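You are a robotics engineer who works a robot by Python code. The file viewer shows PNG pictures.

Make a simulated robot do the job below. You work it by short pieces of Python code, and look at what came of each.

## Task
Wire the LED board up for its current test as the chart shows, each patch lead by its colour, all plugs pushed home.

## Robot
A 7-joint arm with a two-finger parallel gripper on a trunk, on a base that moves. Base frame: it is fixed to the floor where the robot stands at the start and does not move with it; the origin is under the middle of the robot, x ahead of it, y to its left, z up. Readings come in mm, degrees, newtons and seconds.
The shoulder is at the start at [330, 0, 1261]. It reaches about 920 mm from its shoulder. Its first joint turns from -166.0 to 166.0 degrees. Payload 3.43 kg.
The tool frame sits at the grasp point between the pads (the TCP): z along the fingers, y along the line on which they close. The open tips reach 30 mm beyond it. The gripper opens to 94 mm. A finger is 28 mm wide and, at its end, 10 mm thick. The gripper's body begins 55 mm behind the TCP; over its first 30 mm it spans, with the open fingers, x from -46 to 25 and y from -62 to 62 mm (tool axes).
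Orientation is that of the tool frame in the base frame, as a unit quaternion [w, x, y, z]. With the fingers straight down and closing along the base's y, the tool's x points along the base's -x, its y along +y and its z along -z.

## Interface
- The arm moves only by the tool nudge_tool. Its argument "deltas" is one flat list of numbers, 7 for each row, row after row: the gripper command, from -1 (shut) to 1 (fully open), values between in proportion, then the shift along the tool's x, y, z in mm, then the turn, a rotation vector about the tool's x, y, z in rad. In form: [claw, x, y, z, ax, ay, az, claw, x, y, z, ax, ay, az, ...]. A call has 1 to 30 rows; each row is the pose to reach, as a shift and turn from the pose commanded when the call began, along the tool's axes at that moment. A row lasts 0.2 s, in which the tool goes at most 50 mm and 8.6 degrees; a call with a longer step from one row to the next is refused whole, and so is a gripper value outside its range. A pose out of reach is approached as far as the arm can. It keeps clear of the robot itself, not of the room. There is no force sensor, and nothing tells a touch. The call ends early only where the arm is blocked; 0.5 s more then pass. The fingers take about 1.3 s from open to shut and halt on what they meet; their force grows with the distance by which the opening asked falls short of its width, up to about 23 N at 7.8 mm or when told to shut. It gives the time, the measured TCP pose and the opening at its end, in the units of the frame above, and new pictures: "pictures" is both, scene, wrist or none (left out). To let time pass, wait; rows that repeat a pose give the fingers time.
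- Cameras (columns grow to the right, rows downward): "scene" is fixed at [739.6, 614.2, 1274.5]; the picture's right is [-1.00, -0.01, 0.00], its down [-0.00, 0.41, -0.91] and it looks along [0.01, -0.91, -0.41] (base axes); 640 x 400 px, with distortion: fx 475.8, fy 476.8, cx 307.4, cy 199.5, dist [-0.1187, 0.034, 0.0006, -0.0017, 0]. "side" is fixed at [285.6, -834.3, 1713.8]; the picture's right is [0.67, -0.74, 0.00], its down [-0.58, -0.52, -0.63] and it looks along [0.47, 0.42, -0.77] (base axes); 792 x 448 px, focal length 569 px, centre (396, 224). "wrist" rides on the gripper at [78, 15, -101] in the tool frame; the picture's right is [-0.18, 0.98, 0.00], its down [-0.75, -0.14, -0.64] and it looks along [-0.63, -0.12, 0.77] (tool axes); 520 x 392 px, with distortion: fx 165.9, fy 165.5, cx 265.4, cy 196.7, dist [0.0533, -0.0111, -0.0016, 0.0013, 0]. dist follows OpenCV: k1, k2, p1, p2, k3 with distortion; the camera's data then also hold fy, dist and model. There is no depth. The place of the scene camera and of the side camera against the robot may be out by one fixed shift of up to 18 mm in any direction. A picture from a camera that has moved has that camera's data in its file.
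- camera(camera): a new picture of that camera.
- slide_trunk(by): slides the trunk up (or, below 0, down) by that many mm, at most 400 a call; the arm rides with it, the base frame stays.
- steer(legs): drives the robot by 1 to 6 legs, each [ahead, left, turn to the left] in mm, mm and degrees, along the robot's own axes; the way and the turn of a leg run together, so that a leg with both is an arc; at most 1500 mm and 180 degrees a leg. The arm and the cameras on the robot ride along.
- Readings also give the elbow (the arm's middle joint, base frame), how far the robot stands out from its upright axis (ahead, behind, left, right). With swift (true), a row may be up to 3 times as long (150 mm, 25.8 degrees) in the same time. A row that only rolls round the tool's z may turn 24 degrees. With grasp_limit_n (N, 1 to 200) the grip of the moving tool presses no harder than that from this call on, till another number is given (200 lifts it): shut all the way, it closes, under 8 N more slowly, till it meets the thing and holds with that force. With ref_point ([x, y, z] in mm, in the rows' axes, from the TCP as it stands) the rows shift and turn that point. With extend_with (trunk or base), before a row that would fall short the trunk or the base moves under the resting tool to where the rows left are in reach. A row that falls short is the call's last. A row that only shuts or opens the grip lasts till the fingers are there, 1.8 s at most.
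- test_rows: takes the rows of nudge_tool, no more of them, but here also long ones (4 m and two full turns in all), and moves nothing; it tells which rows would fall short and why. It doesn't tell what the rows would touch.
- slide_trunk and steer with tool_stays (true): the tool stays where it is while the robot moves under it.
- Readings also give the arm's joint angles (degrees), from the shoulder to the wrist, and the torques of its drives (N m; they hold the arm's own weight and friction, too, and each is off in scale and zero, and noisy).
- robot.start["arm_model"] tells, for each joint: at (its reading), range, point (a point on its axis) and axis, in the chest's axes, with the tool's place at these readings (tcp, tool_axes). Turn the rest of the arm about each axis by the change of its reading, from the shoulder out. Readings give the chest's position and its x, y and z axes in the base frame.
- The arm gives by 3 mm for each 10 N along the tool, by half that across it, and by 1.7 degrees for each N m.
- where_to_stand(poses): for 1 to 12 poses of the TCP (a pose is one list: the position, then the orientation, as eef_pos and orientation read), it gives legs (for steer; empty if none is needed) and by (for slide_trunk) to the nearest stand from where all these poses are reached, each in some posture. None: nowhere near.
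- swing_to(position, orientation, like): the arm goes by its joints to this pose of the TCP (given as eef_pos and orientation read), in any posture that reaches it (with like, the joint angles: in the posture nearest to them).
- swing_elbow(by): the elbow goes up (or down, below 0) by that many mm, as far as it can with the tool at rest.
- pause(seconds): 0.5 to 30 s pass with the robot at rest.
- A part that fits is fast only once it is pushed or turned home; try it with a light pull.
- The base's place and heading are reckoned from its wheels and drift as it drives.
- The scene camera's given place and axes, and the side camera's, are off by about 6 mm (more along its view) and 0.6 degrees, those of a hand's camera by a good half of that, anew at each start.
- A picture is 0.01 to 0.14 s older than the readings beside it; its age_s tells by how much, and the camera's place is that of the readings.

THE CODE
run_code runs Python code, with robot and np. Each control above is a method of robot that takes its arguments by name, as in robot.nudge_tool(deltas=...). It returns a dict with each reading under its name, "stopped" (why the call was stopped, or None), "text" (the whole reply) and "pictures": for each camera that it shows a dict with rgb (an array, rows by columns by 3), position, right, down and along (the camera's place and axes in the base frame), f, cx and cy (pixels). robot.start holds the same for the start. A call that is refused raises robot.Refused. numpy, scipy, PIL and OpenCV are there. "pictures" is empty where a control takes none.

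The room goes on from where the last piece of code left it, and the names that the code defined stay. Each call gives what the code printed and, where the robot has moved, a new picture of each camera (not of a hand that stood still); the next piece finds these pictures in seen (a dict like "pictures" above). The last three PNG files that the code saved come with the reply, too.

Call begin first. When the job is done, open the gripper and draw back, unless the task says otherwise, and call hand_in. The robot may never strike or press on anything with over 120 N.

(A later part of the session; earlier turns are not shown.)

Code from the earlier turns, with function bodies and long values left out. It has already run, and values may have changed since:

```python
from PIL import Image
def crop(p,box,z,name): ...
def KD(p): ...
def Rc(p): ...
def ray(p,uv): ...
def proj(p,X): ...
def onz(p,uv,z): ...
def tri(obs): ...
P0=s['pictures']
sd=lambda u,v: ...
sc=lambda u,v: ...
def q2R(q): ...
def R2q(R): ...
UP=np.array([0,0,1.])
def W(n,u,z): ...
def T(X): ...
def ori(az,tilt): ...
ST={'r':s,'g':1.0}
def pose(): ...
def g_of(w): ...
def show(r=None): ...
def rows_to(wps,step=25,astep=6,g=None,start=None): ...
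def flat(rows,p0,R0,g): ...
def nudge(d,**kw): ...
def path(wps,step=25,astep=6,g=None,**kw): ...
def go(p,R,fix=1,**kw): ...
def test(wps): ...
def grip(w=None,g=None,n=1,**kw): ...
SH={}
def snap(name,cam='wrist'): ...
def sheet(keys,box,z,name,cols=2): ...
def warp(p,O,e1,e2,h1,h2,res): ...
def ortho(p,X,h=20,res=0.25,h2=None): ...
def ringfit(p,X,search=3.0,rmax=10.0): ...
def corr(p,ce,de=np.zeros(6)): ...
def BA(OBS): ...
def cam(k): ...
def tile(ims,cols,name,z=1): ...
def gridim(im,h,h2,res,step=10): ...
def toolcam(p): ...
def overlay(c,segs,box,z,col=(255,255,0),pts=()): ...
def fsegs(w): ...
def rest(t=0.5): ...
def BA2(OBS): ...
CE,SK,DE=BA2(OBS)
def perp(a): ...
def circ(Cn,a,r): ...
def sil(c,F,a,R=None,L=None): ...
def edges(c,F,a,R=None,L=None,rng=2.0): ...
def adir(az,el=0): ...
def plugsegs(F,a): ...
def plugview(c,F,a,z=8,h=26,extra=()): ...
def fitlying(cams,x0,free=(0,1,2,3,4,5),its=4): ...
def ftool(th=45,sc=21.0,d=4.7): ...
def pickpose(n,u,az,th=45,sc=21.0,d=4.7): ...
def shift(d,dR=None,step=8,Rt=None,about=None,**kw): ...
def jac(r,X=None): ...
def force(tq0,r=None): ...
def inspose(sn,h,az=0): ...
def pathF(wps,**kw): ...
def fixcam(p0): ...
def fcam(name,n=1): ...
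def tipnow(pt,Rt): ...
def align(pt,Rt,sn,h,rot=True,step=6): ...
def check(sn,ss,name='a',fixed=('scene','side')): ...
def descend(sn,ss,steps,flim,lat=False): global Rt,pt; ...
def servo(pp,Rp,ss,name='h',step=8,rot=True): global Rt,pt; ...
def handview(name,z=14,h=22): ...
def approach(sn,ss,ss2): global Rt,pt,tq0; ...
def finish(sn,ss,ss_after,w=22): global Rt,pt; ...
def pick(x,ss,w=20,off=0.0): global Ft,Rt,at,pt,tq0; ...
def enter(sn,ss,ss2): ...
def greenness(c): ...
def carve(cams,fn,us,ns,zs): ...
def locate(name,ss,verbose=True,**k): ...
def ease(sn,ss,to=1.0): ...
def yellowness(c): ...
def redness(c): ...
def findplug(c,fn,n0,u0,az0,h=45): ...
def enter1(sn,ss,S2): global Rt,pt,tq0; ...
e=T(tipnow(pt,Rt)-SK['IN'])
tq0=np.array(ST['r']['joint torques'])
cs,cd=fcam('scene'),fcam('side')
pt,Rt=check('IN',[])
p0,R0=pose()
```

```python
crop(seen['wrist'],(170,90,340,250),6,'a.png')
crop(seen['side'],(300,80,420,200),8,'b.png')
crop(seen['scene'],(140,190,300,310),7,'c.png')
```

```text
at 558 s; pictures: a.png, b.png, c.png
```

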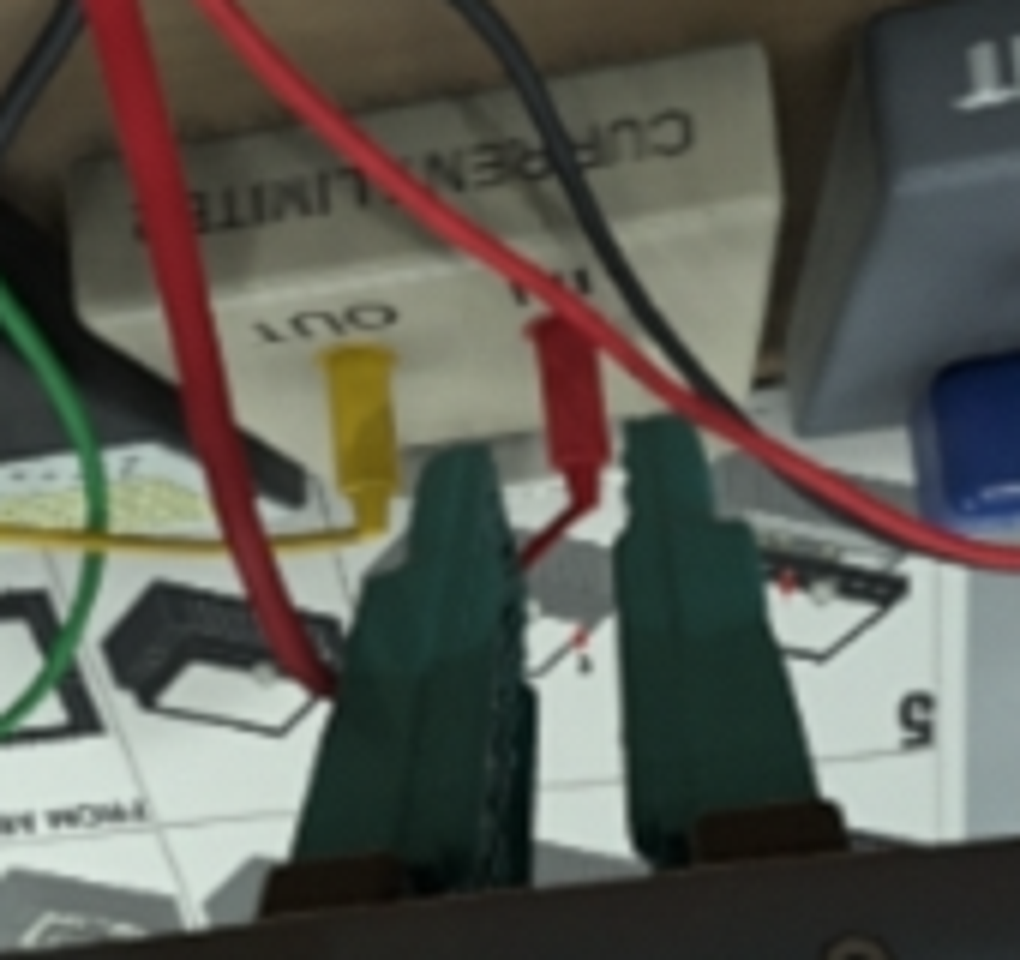

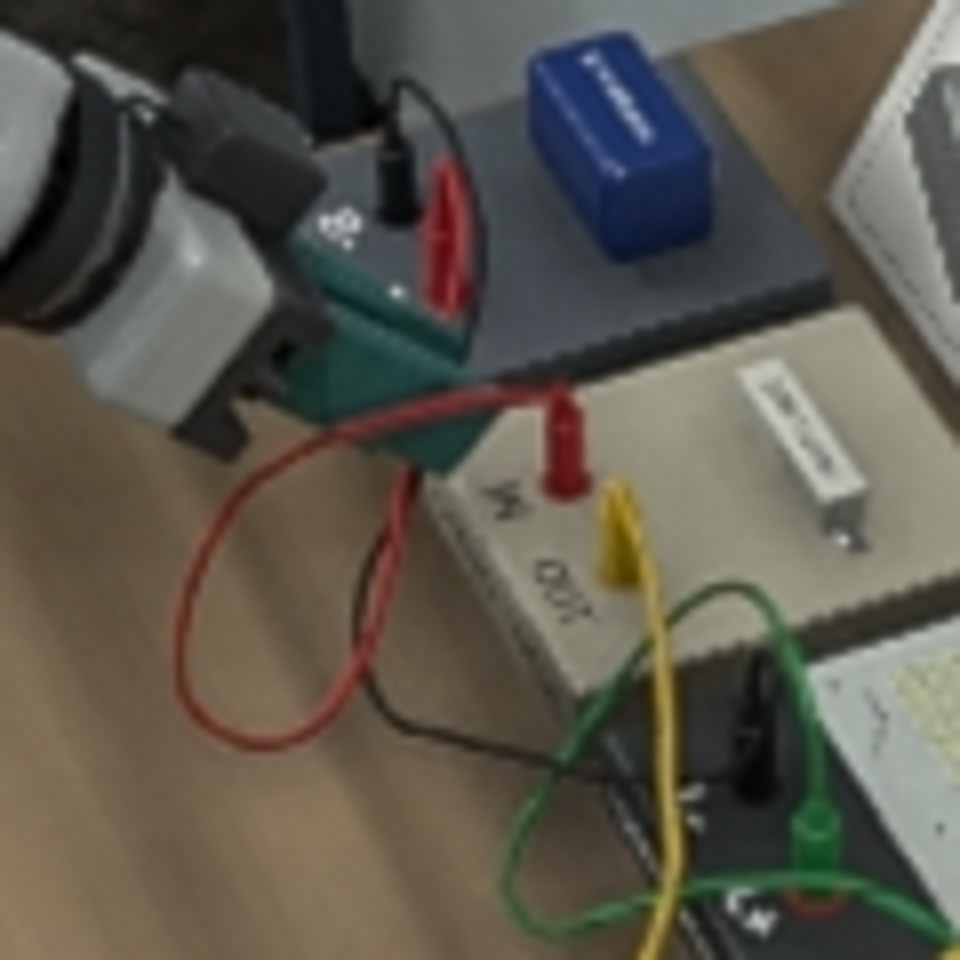

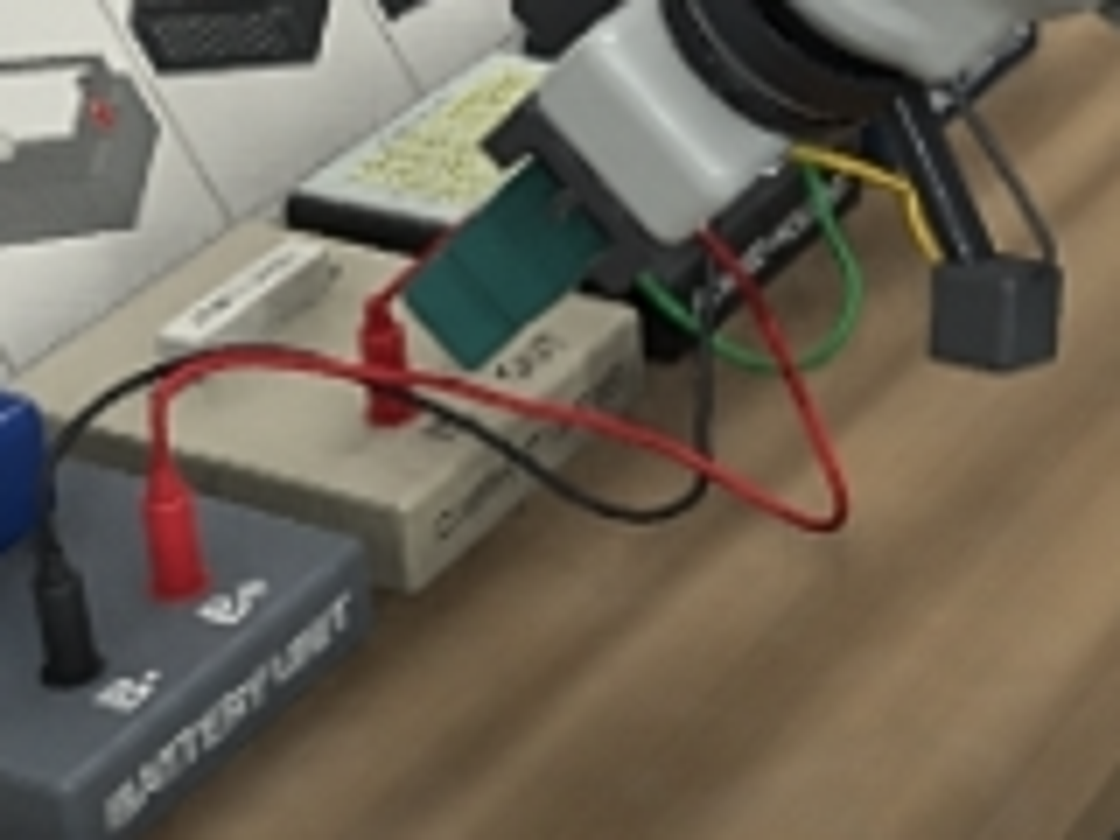

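```python
p0,R0=pose()
path([(W(850,262,935),R0)],step=10)
rest(); snap('a')
crop(fcam('side'),(290,70,450,230),6,'b.png')
crop(fcam('scene'),(120,170,300,310),6,'c.png')
```

```text
at 560 s; pictures: scene, wrist, side, b.png, c.png
```

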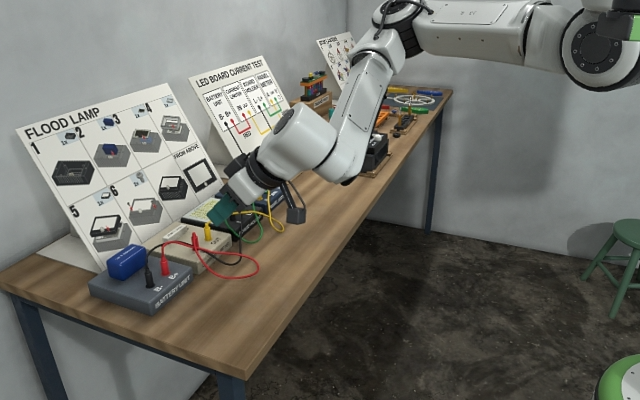

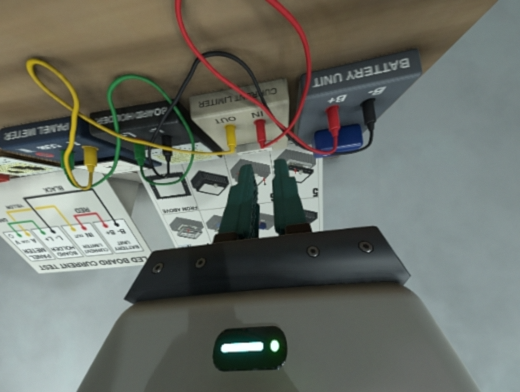

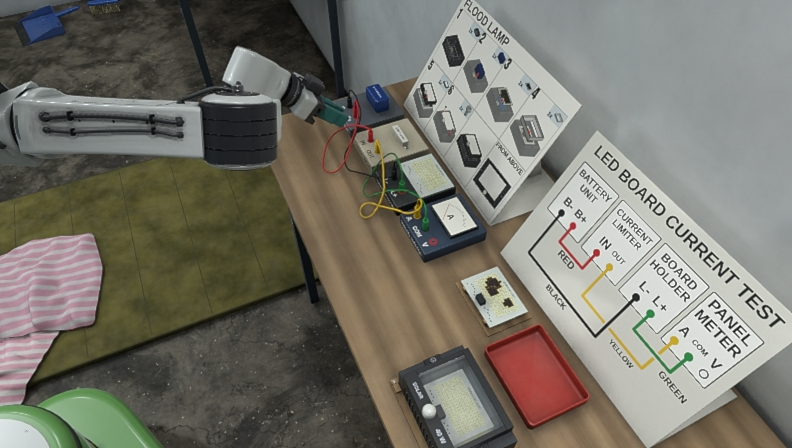

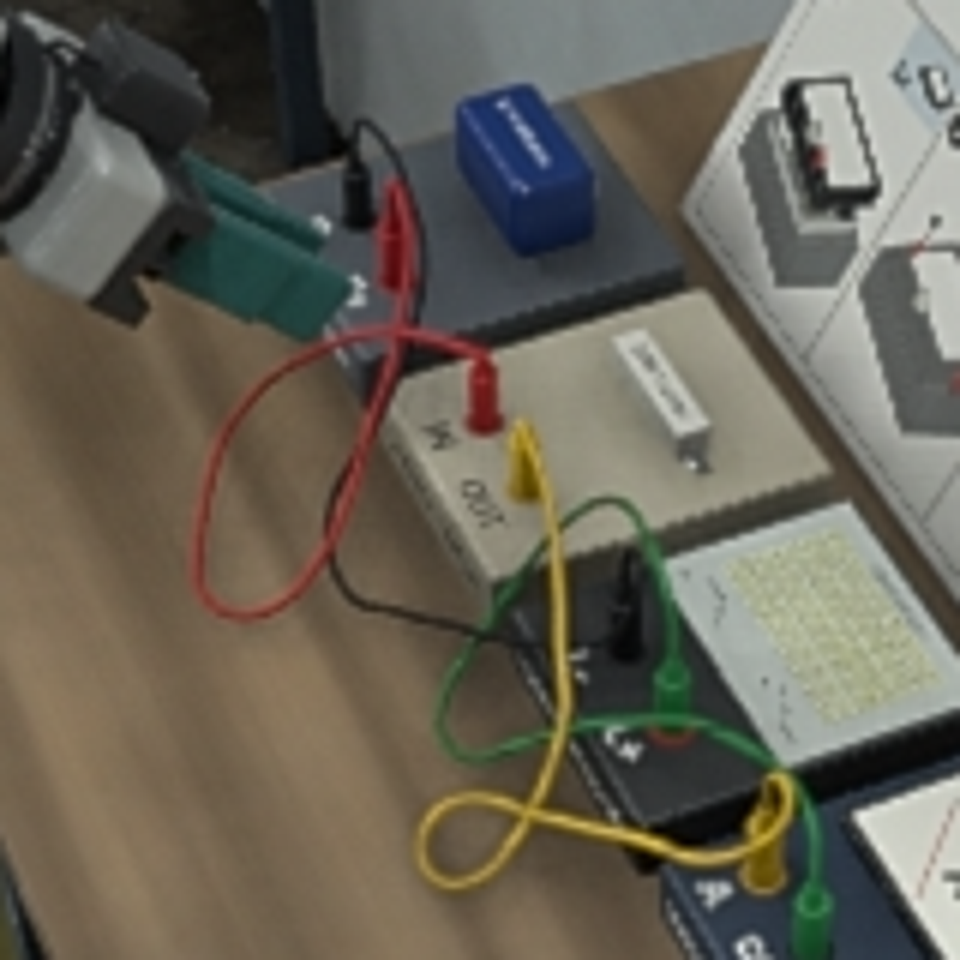

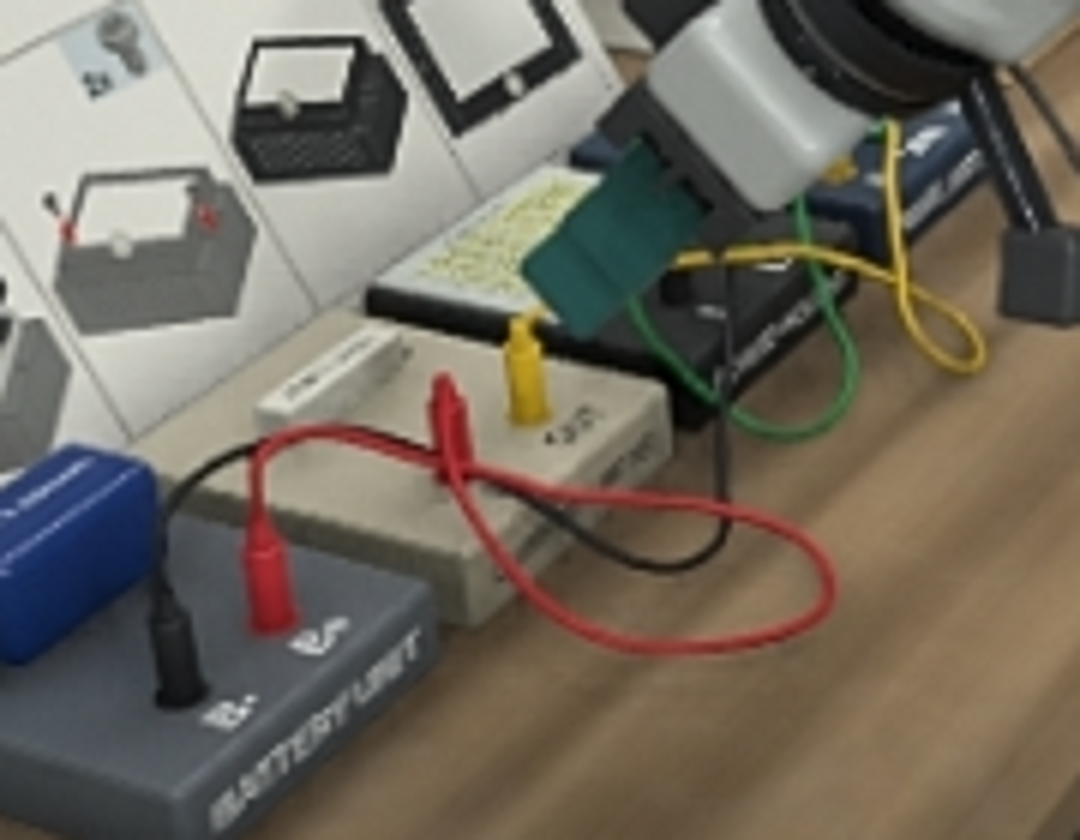

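```python
p0,R0=pose()
path([(W(860,262,965),R0)],step=15)
grip(94)
names=[]
for nm,u in [('f1',366),('f2',236),('f3',106),('f4',-6)]:
    r=path([(W(860,u,965),R0)],step=25)
    if r['stopped']: print('stopped',r['stopped']); break
    rest(); snap(nm); names.append(nm); print(nm,T(pose()[0]))
```

```text
f1 [859.59 368.39 965.9 ]
f2 [858.6  232.95 960.7 ]
f3 [860.83 106.43 967.  ]
f4 [859.87  -5.67 966.1 ]
at 571 s; pictures: scene, wrist, side
```

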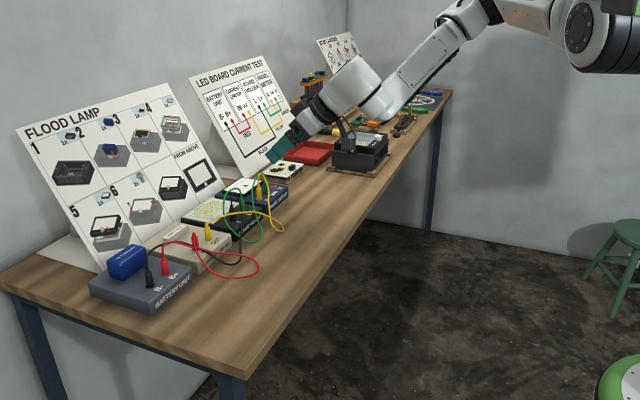

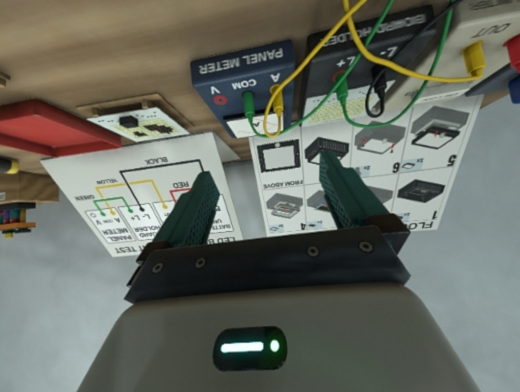

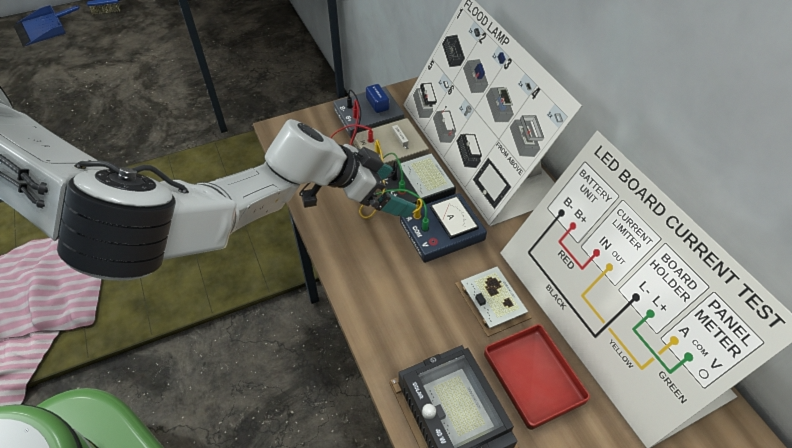

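```python
ims=[];raw=[]
for nm,ss in [('f1',['B-','B+']),('f2',['IN','OUT']),('f3',['L-','L+']),('f4',['A','COM'])]:
    c=cam(nm)
    for sn in ss:
        uv=proj(c,SK[sn]+10*UP)[0];box=(int(uv[0])-20,int(uv[1])-24,int(uv[0])+20,int(uv[1])+24)
        ims.append(np.rot90(overlay(c,plugsegs(SK[sn],-UP)[1:],box,9,col=(0,255,255)),2))
        raw.append(np.rot90(overlay(c,[],box,9),2))
tile(ims,4,'a.png'); tile(raw,4,'b.png')
crop(seen['side'],(500,125,792,448),3.5,'c.png')
```

```text
at 571 s; pictures: a.png, b.png, c.png
```

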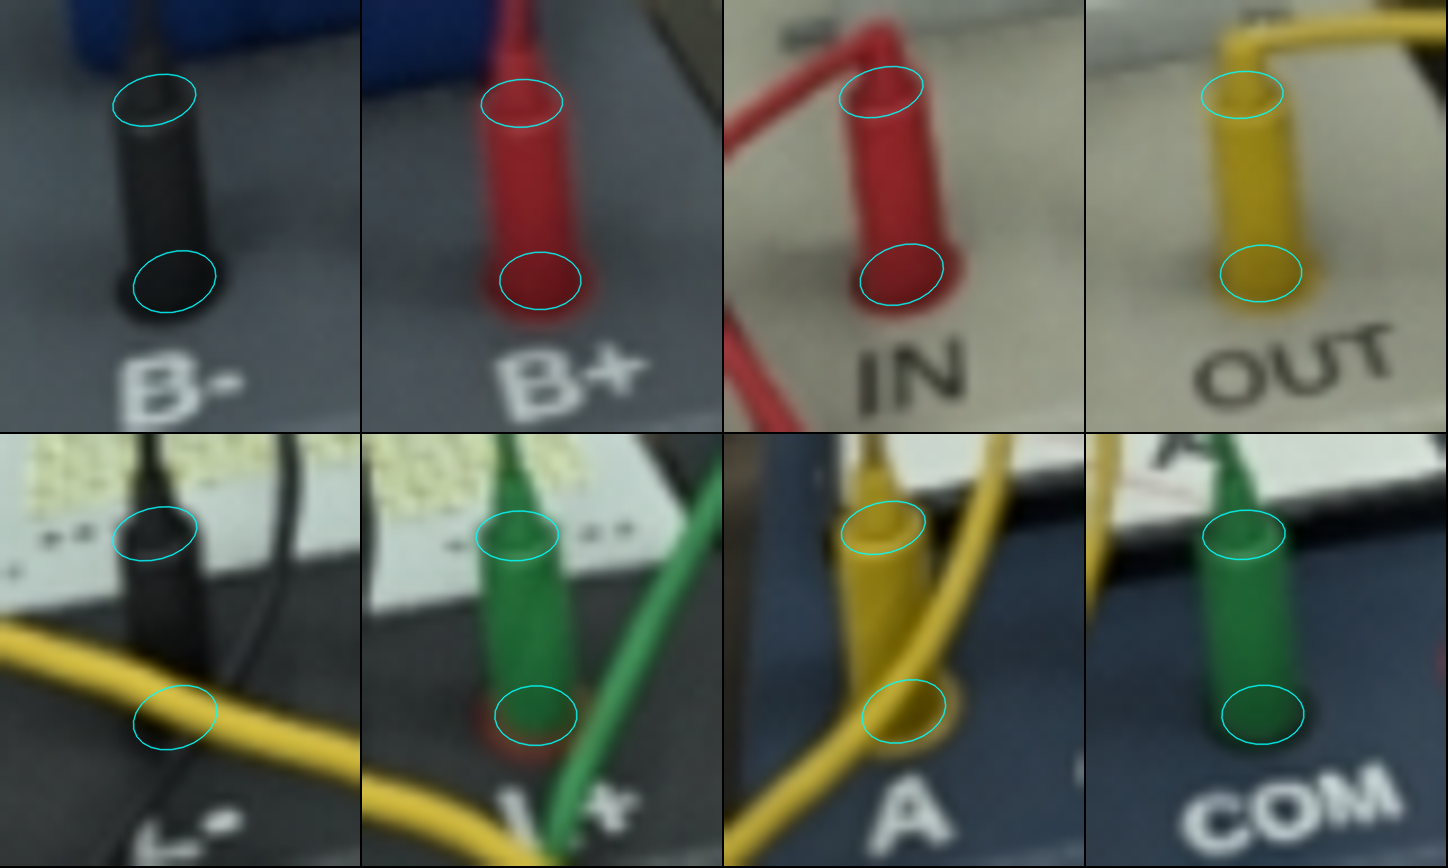

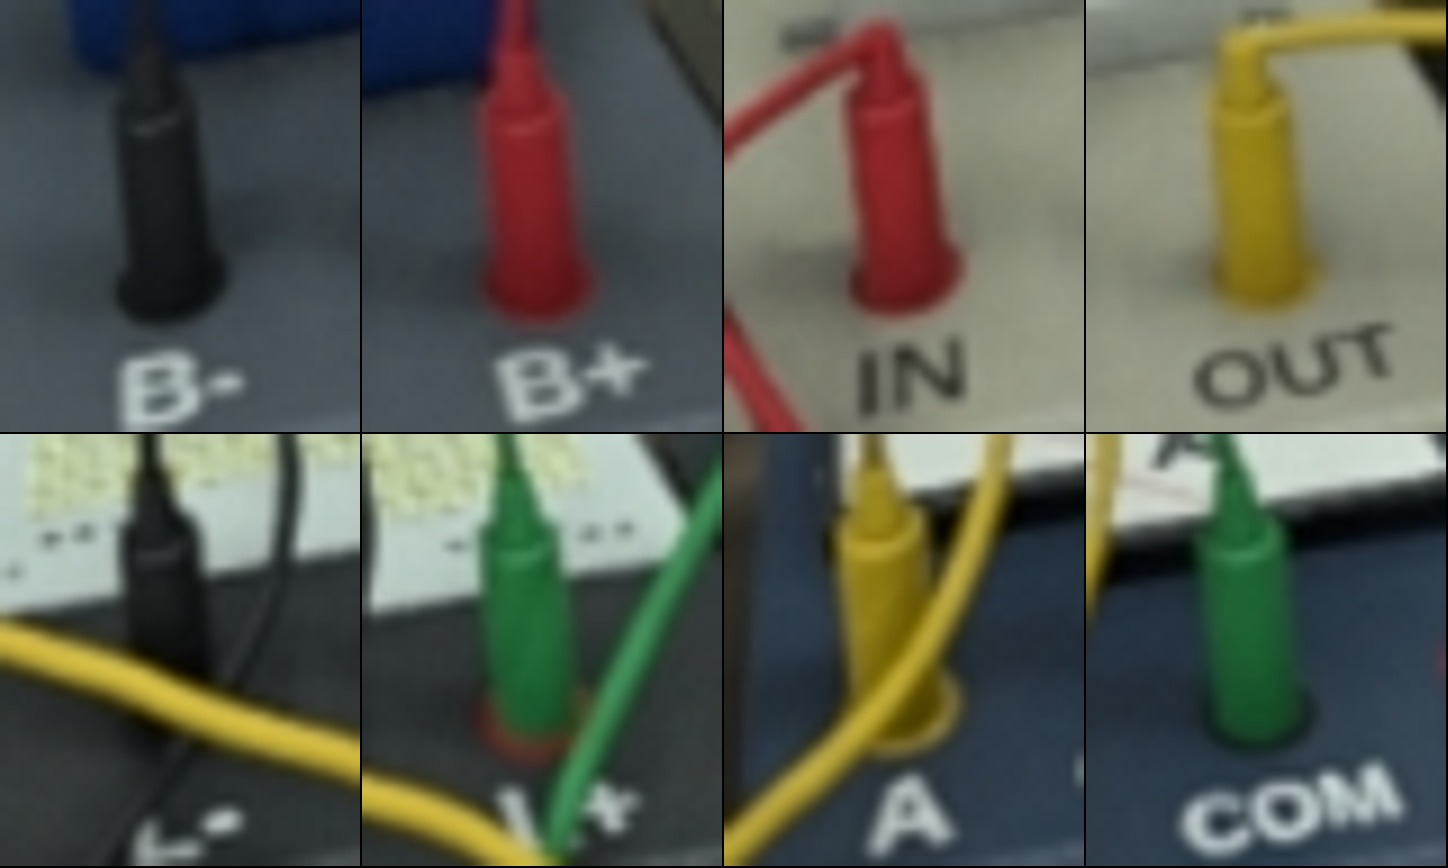

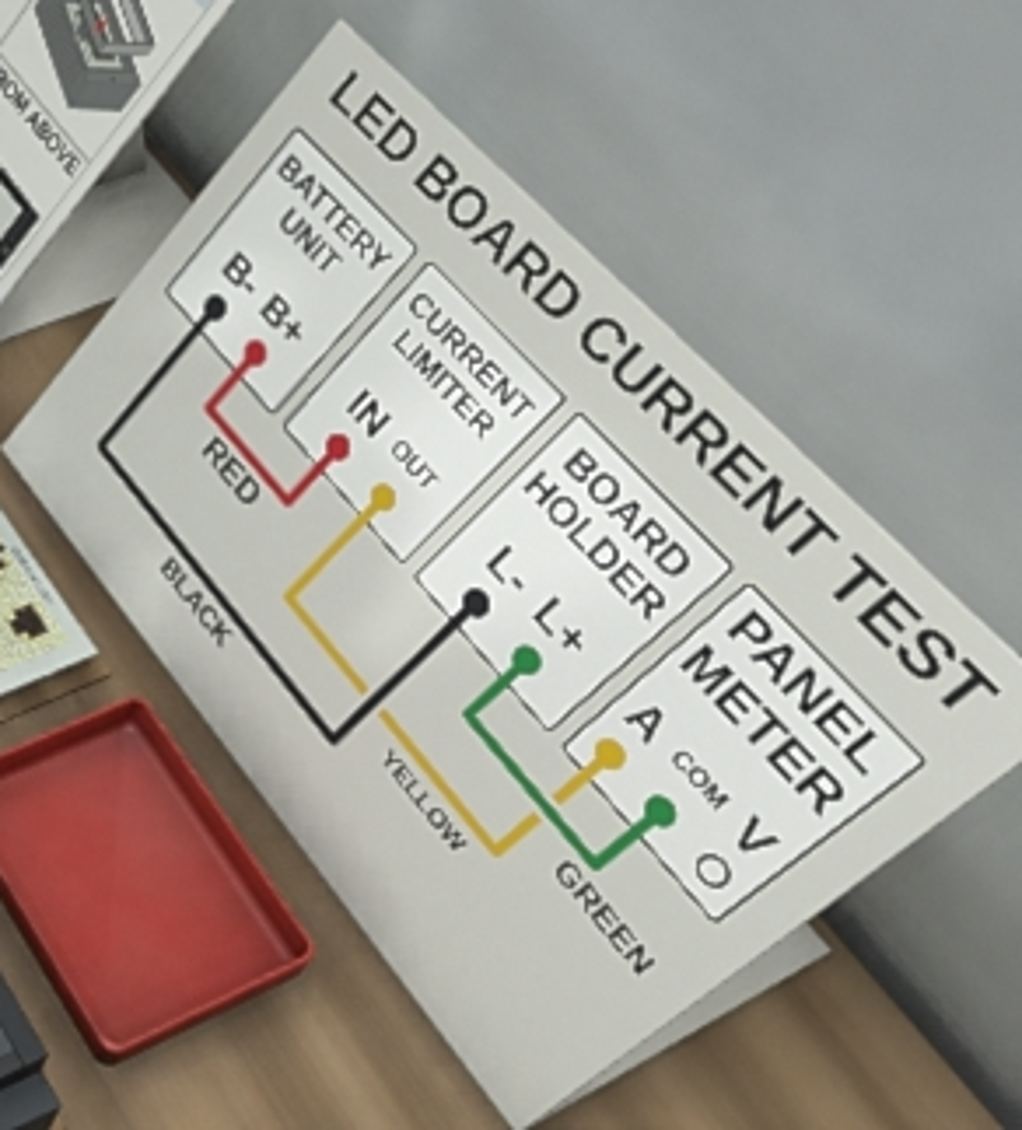

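```python
p0,R0=pose()
r=path([(W(820,20,1040),R0),(W(760,60,1120),ori(0,25))],step=25)
print(r['stopped'], T(pose()[0]))
r=robot.pause(seconds=5)
print(r['text'][:600])
s=fcam('scene'); d=fcam('side')
def rgb(p): return p['rgb'] if isinstance(p,dict) else p
def cr(p,box,z):
    im=Image.fromarray(rgb(p)).crop(box); return np.array(im.resize((int(im.width*z),int(im.height*z)),Image.BICUBIC))
tile([cr(P0['scene'],(0,20,470,400),1.7),cr(s,(0,20,470,400),1.7)],2,'a.png')
tile([cr(P0['side'],(240,0,792,448),1.5),cr(d,(240,0,792,448),1.5)],2,'b.png')
```

```text
None [ 759.42   58.52 1121.9 ]
time_s: 578.1
eef_pos: [720.7, -248.2, 1121.6]
orientation: [0.213, 0.198, 0.956, -0.042]
width: 93.9
joint angles: [95.9, 118.7, -96.5, 138.3, 79.0, -54.9, 74.3]
joint torques: [-0.26, 14.43, 9.62, -2.51, -1.12, 0.08, 0.13]
elbow: [334.8, -330.6, 1411.1]
trunk travel left (down, up): [-433.0, 177.0]
robot x, y, heading: [-2.4, -1.2, -0.0]
stands out: [766.0, 450.0, 290.0, 414.0]
chest position: [329.9, 0.2, 1236.3]
chest axes: [[1.0, 0.0, -0.0001], [0.0, 1.0, 0.0001], [0.0001, -0.0001, 1.0]]
at 578 s; pictures: scene, wrist, side, a.png, b.png
```

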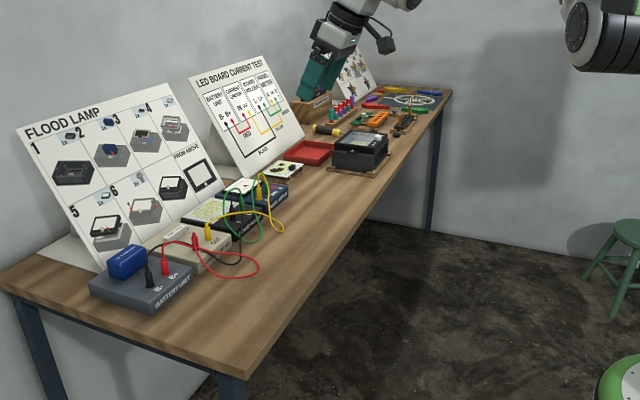

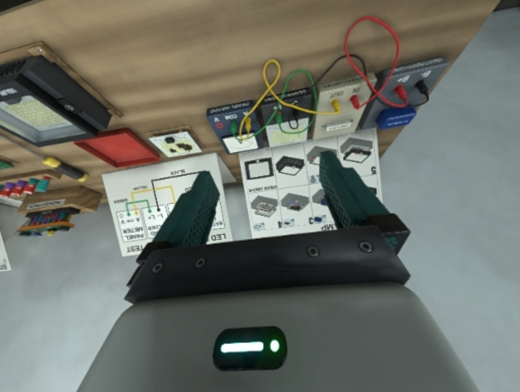

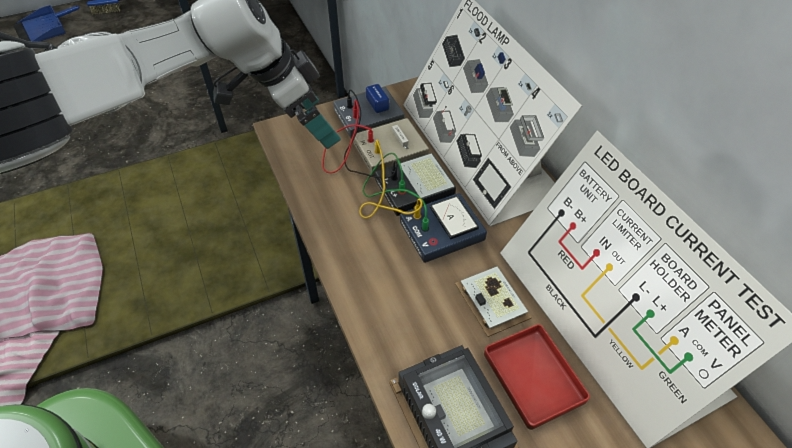

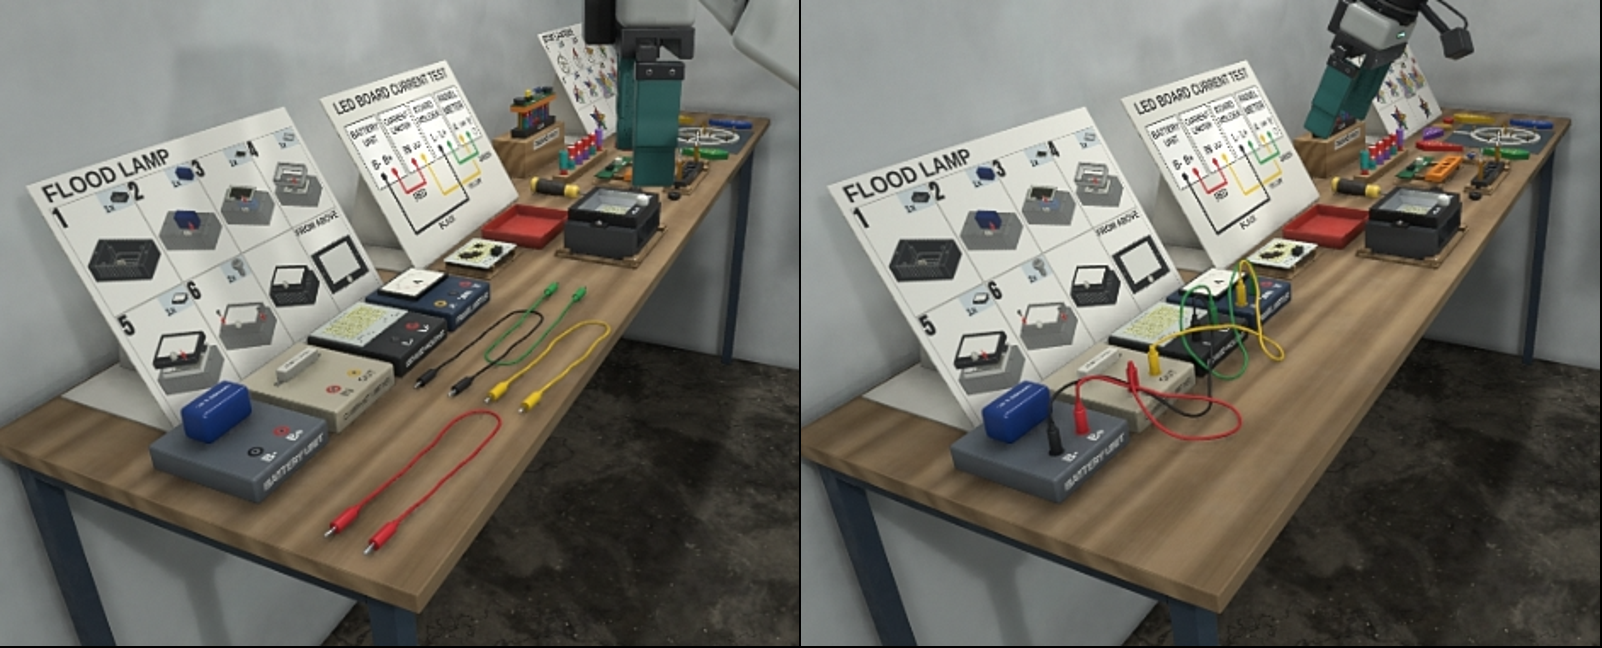

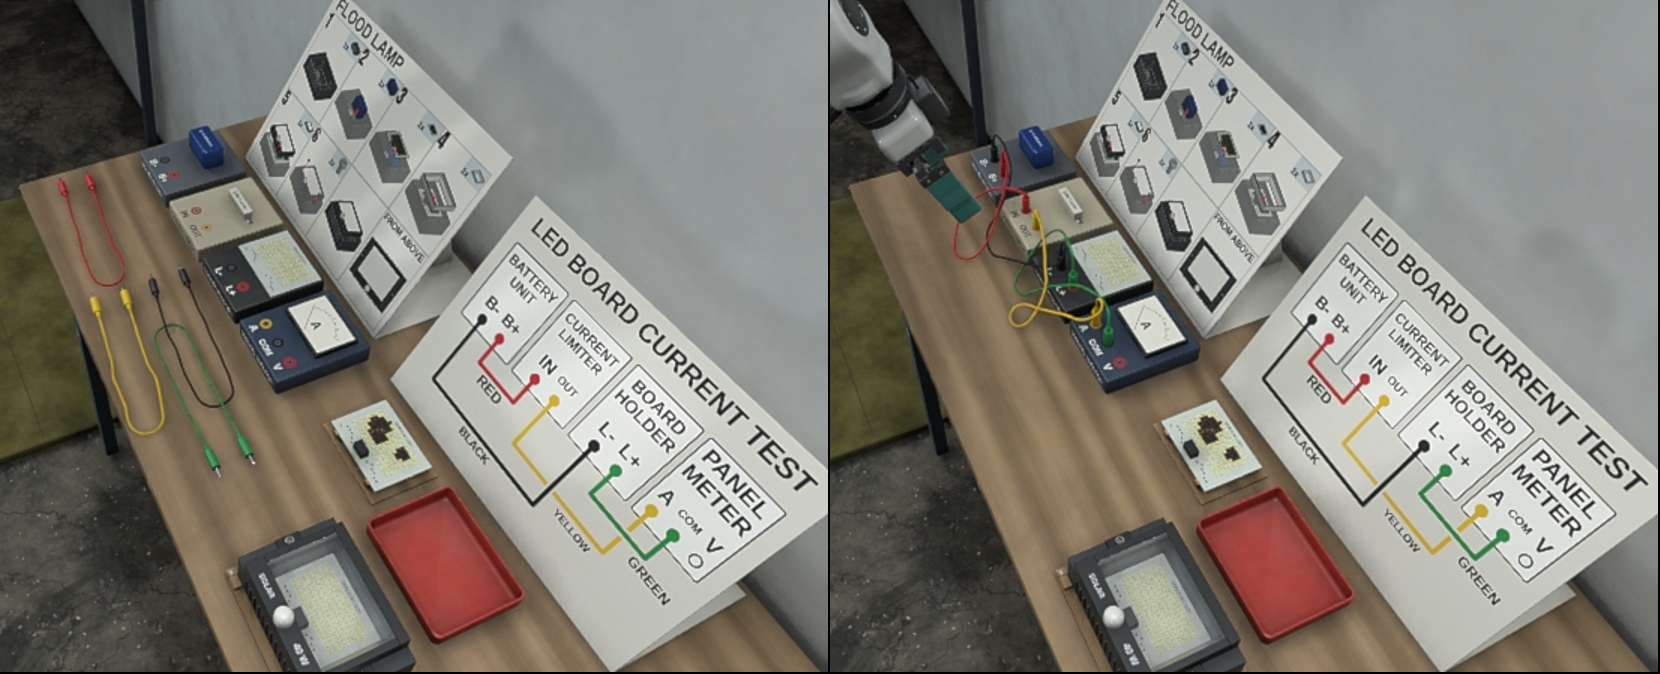

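Request:
hand_in()

```text
Handed in.
```

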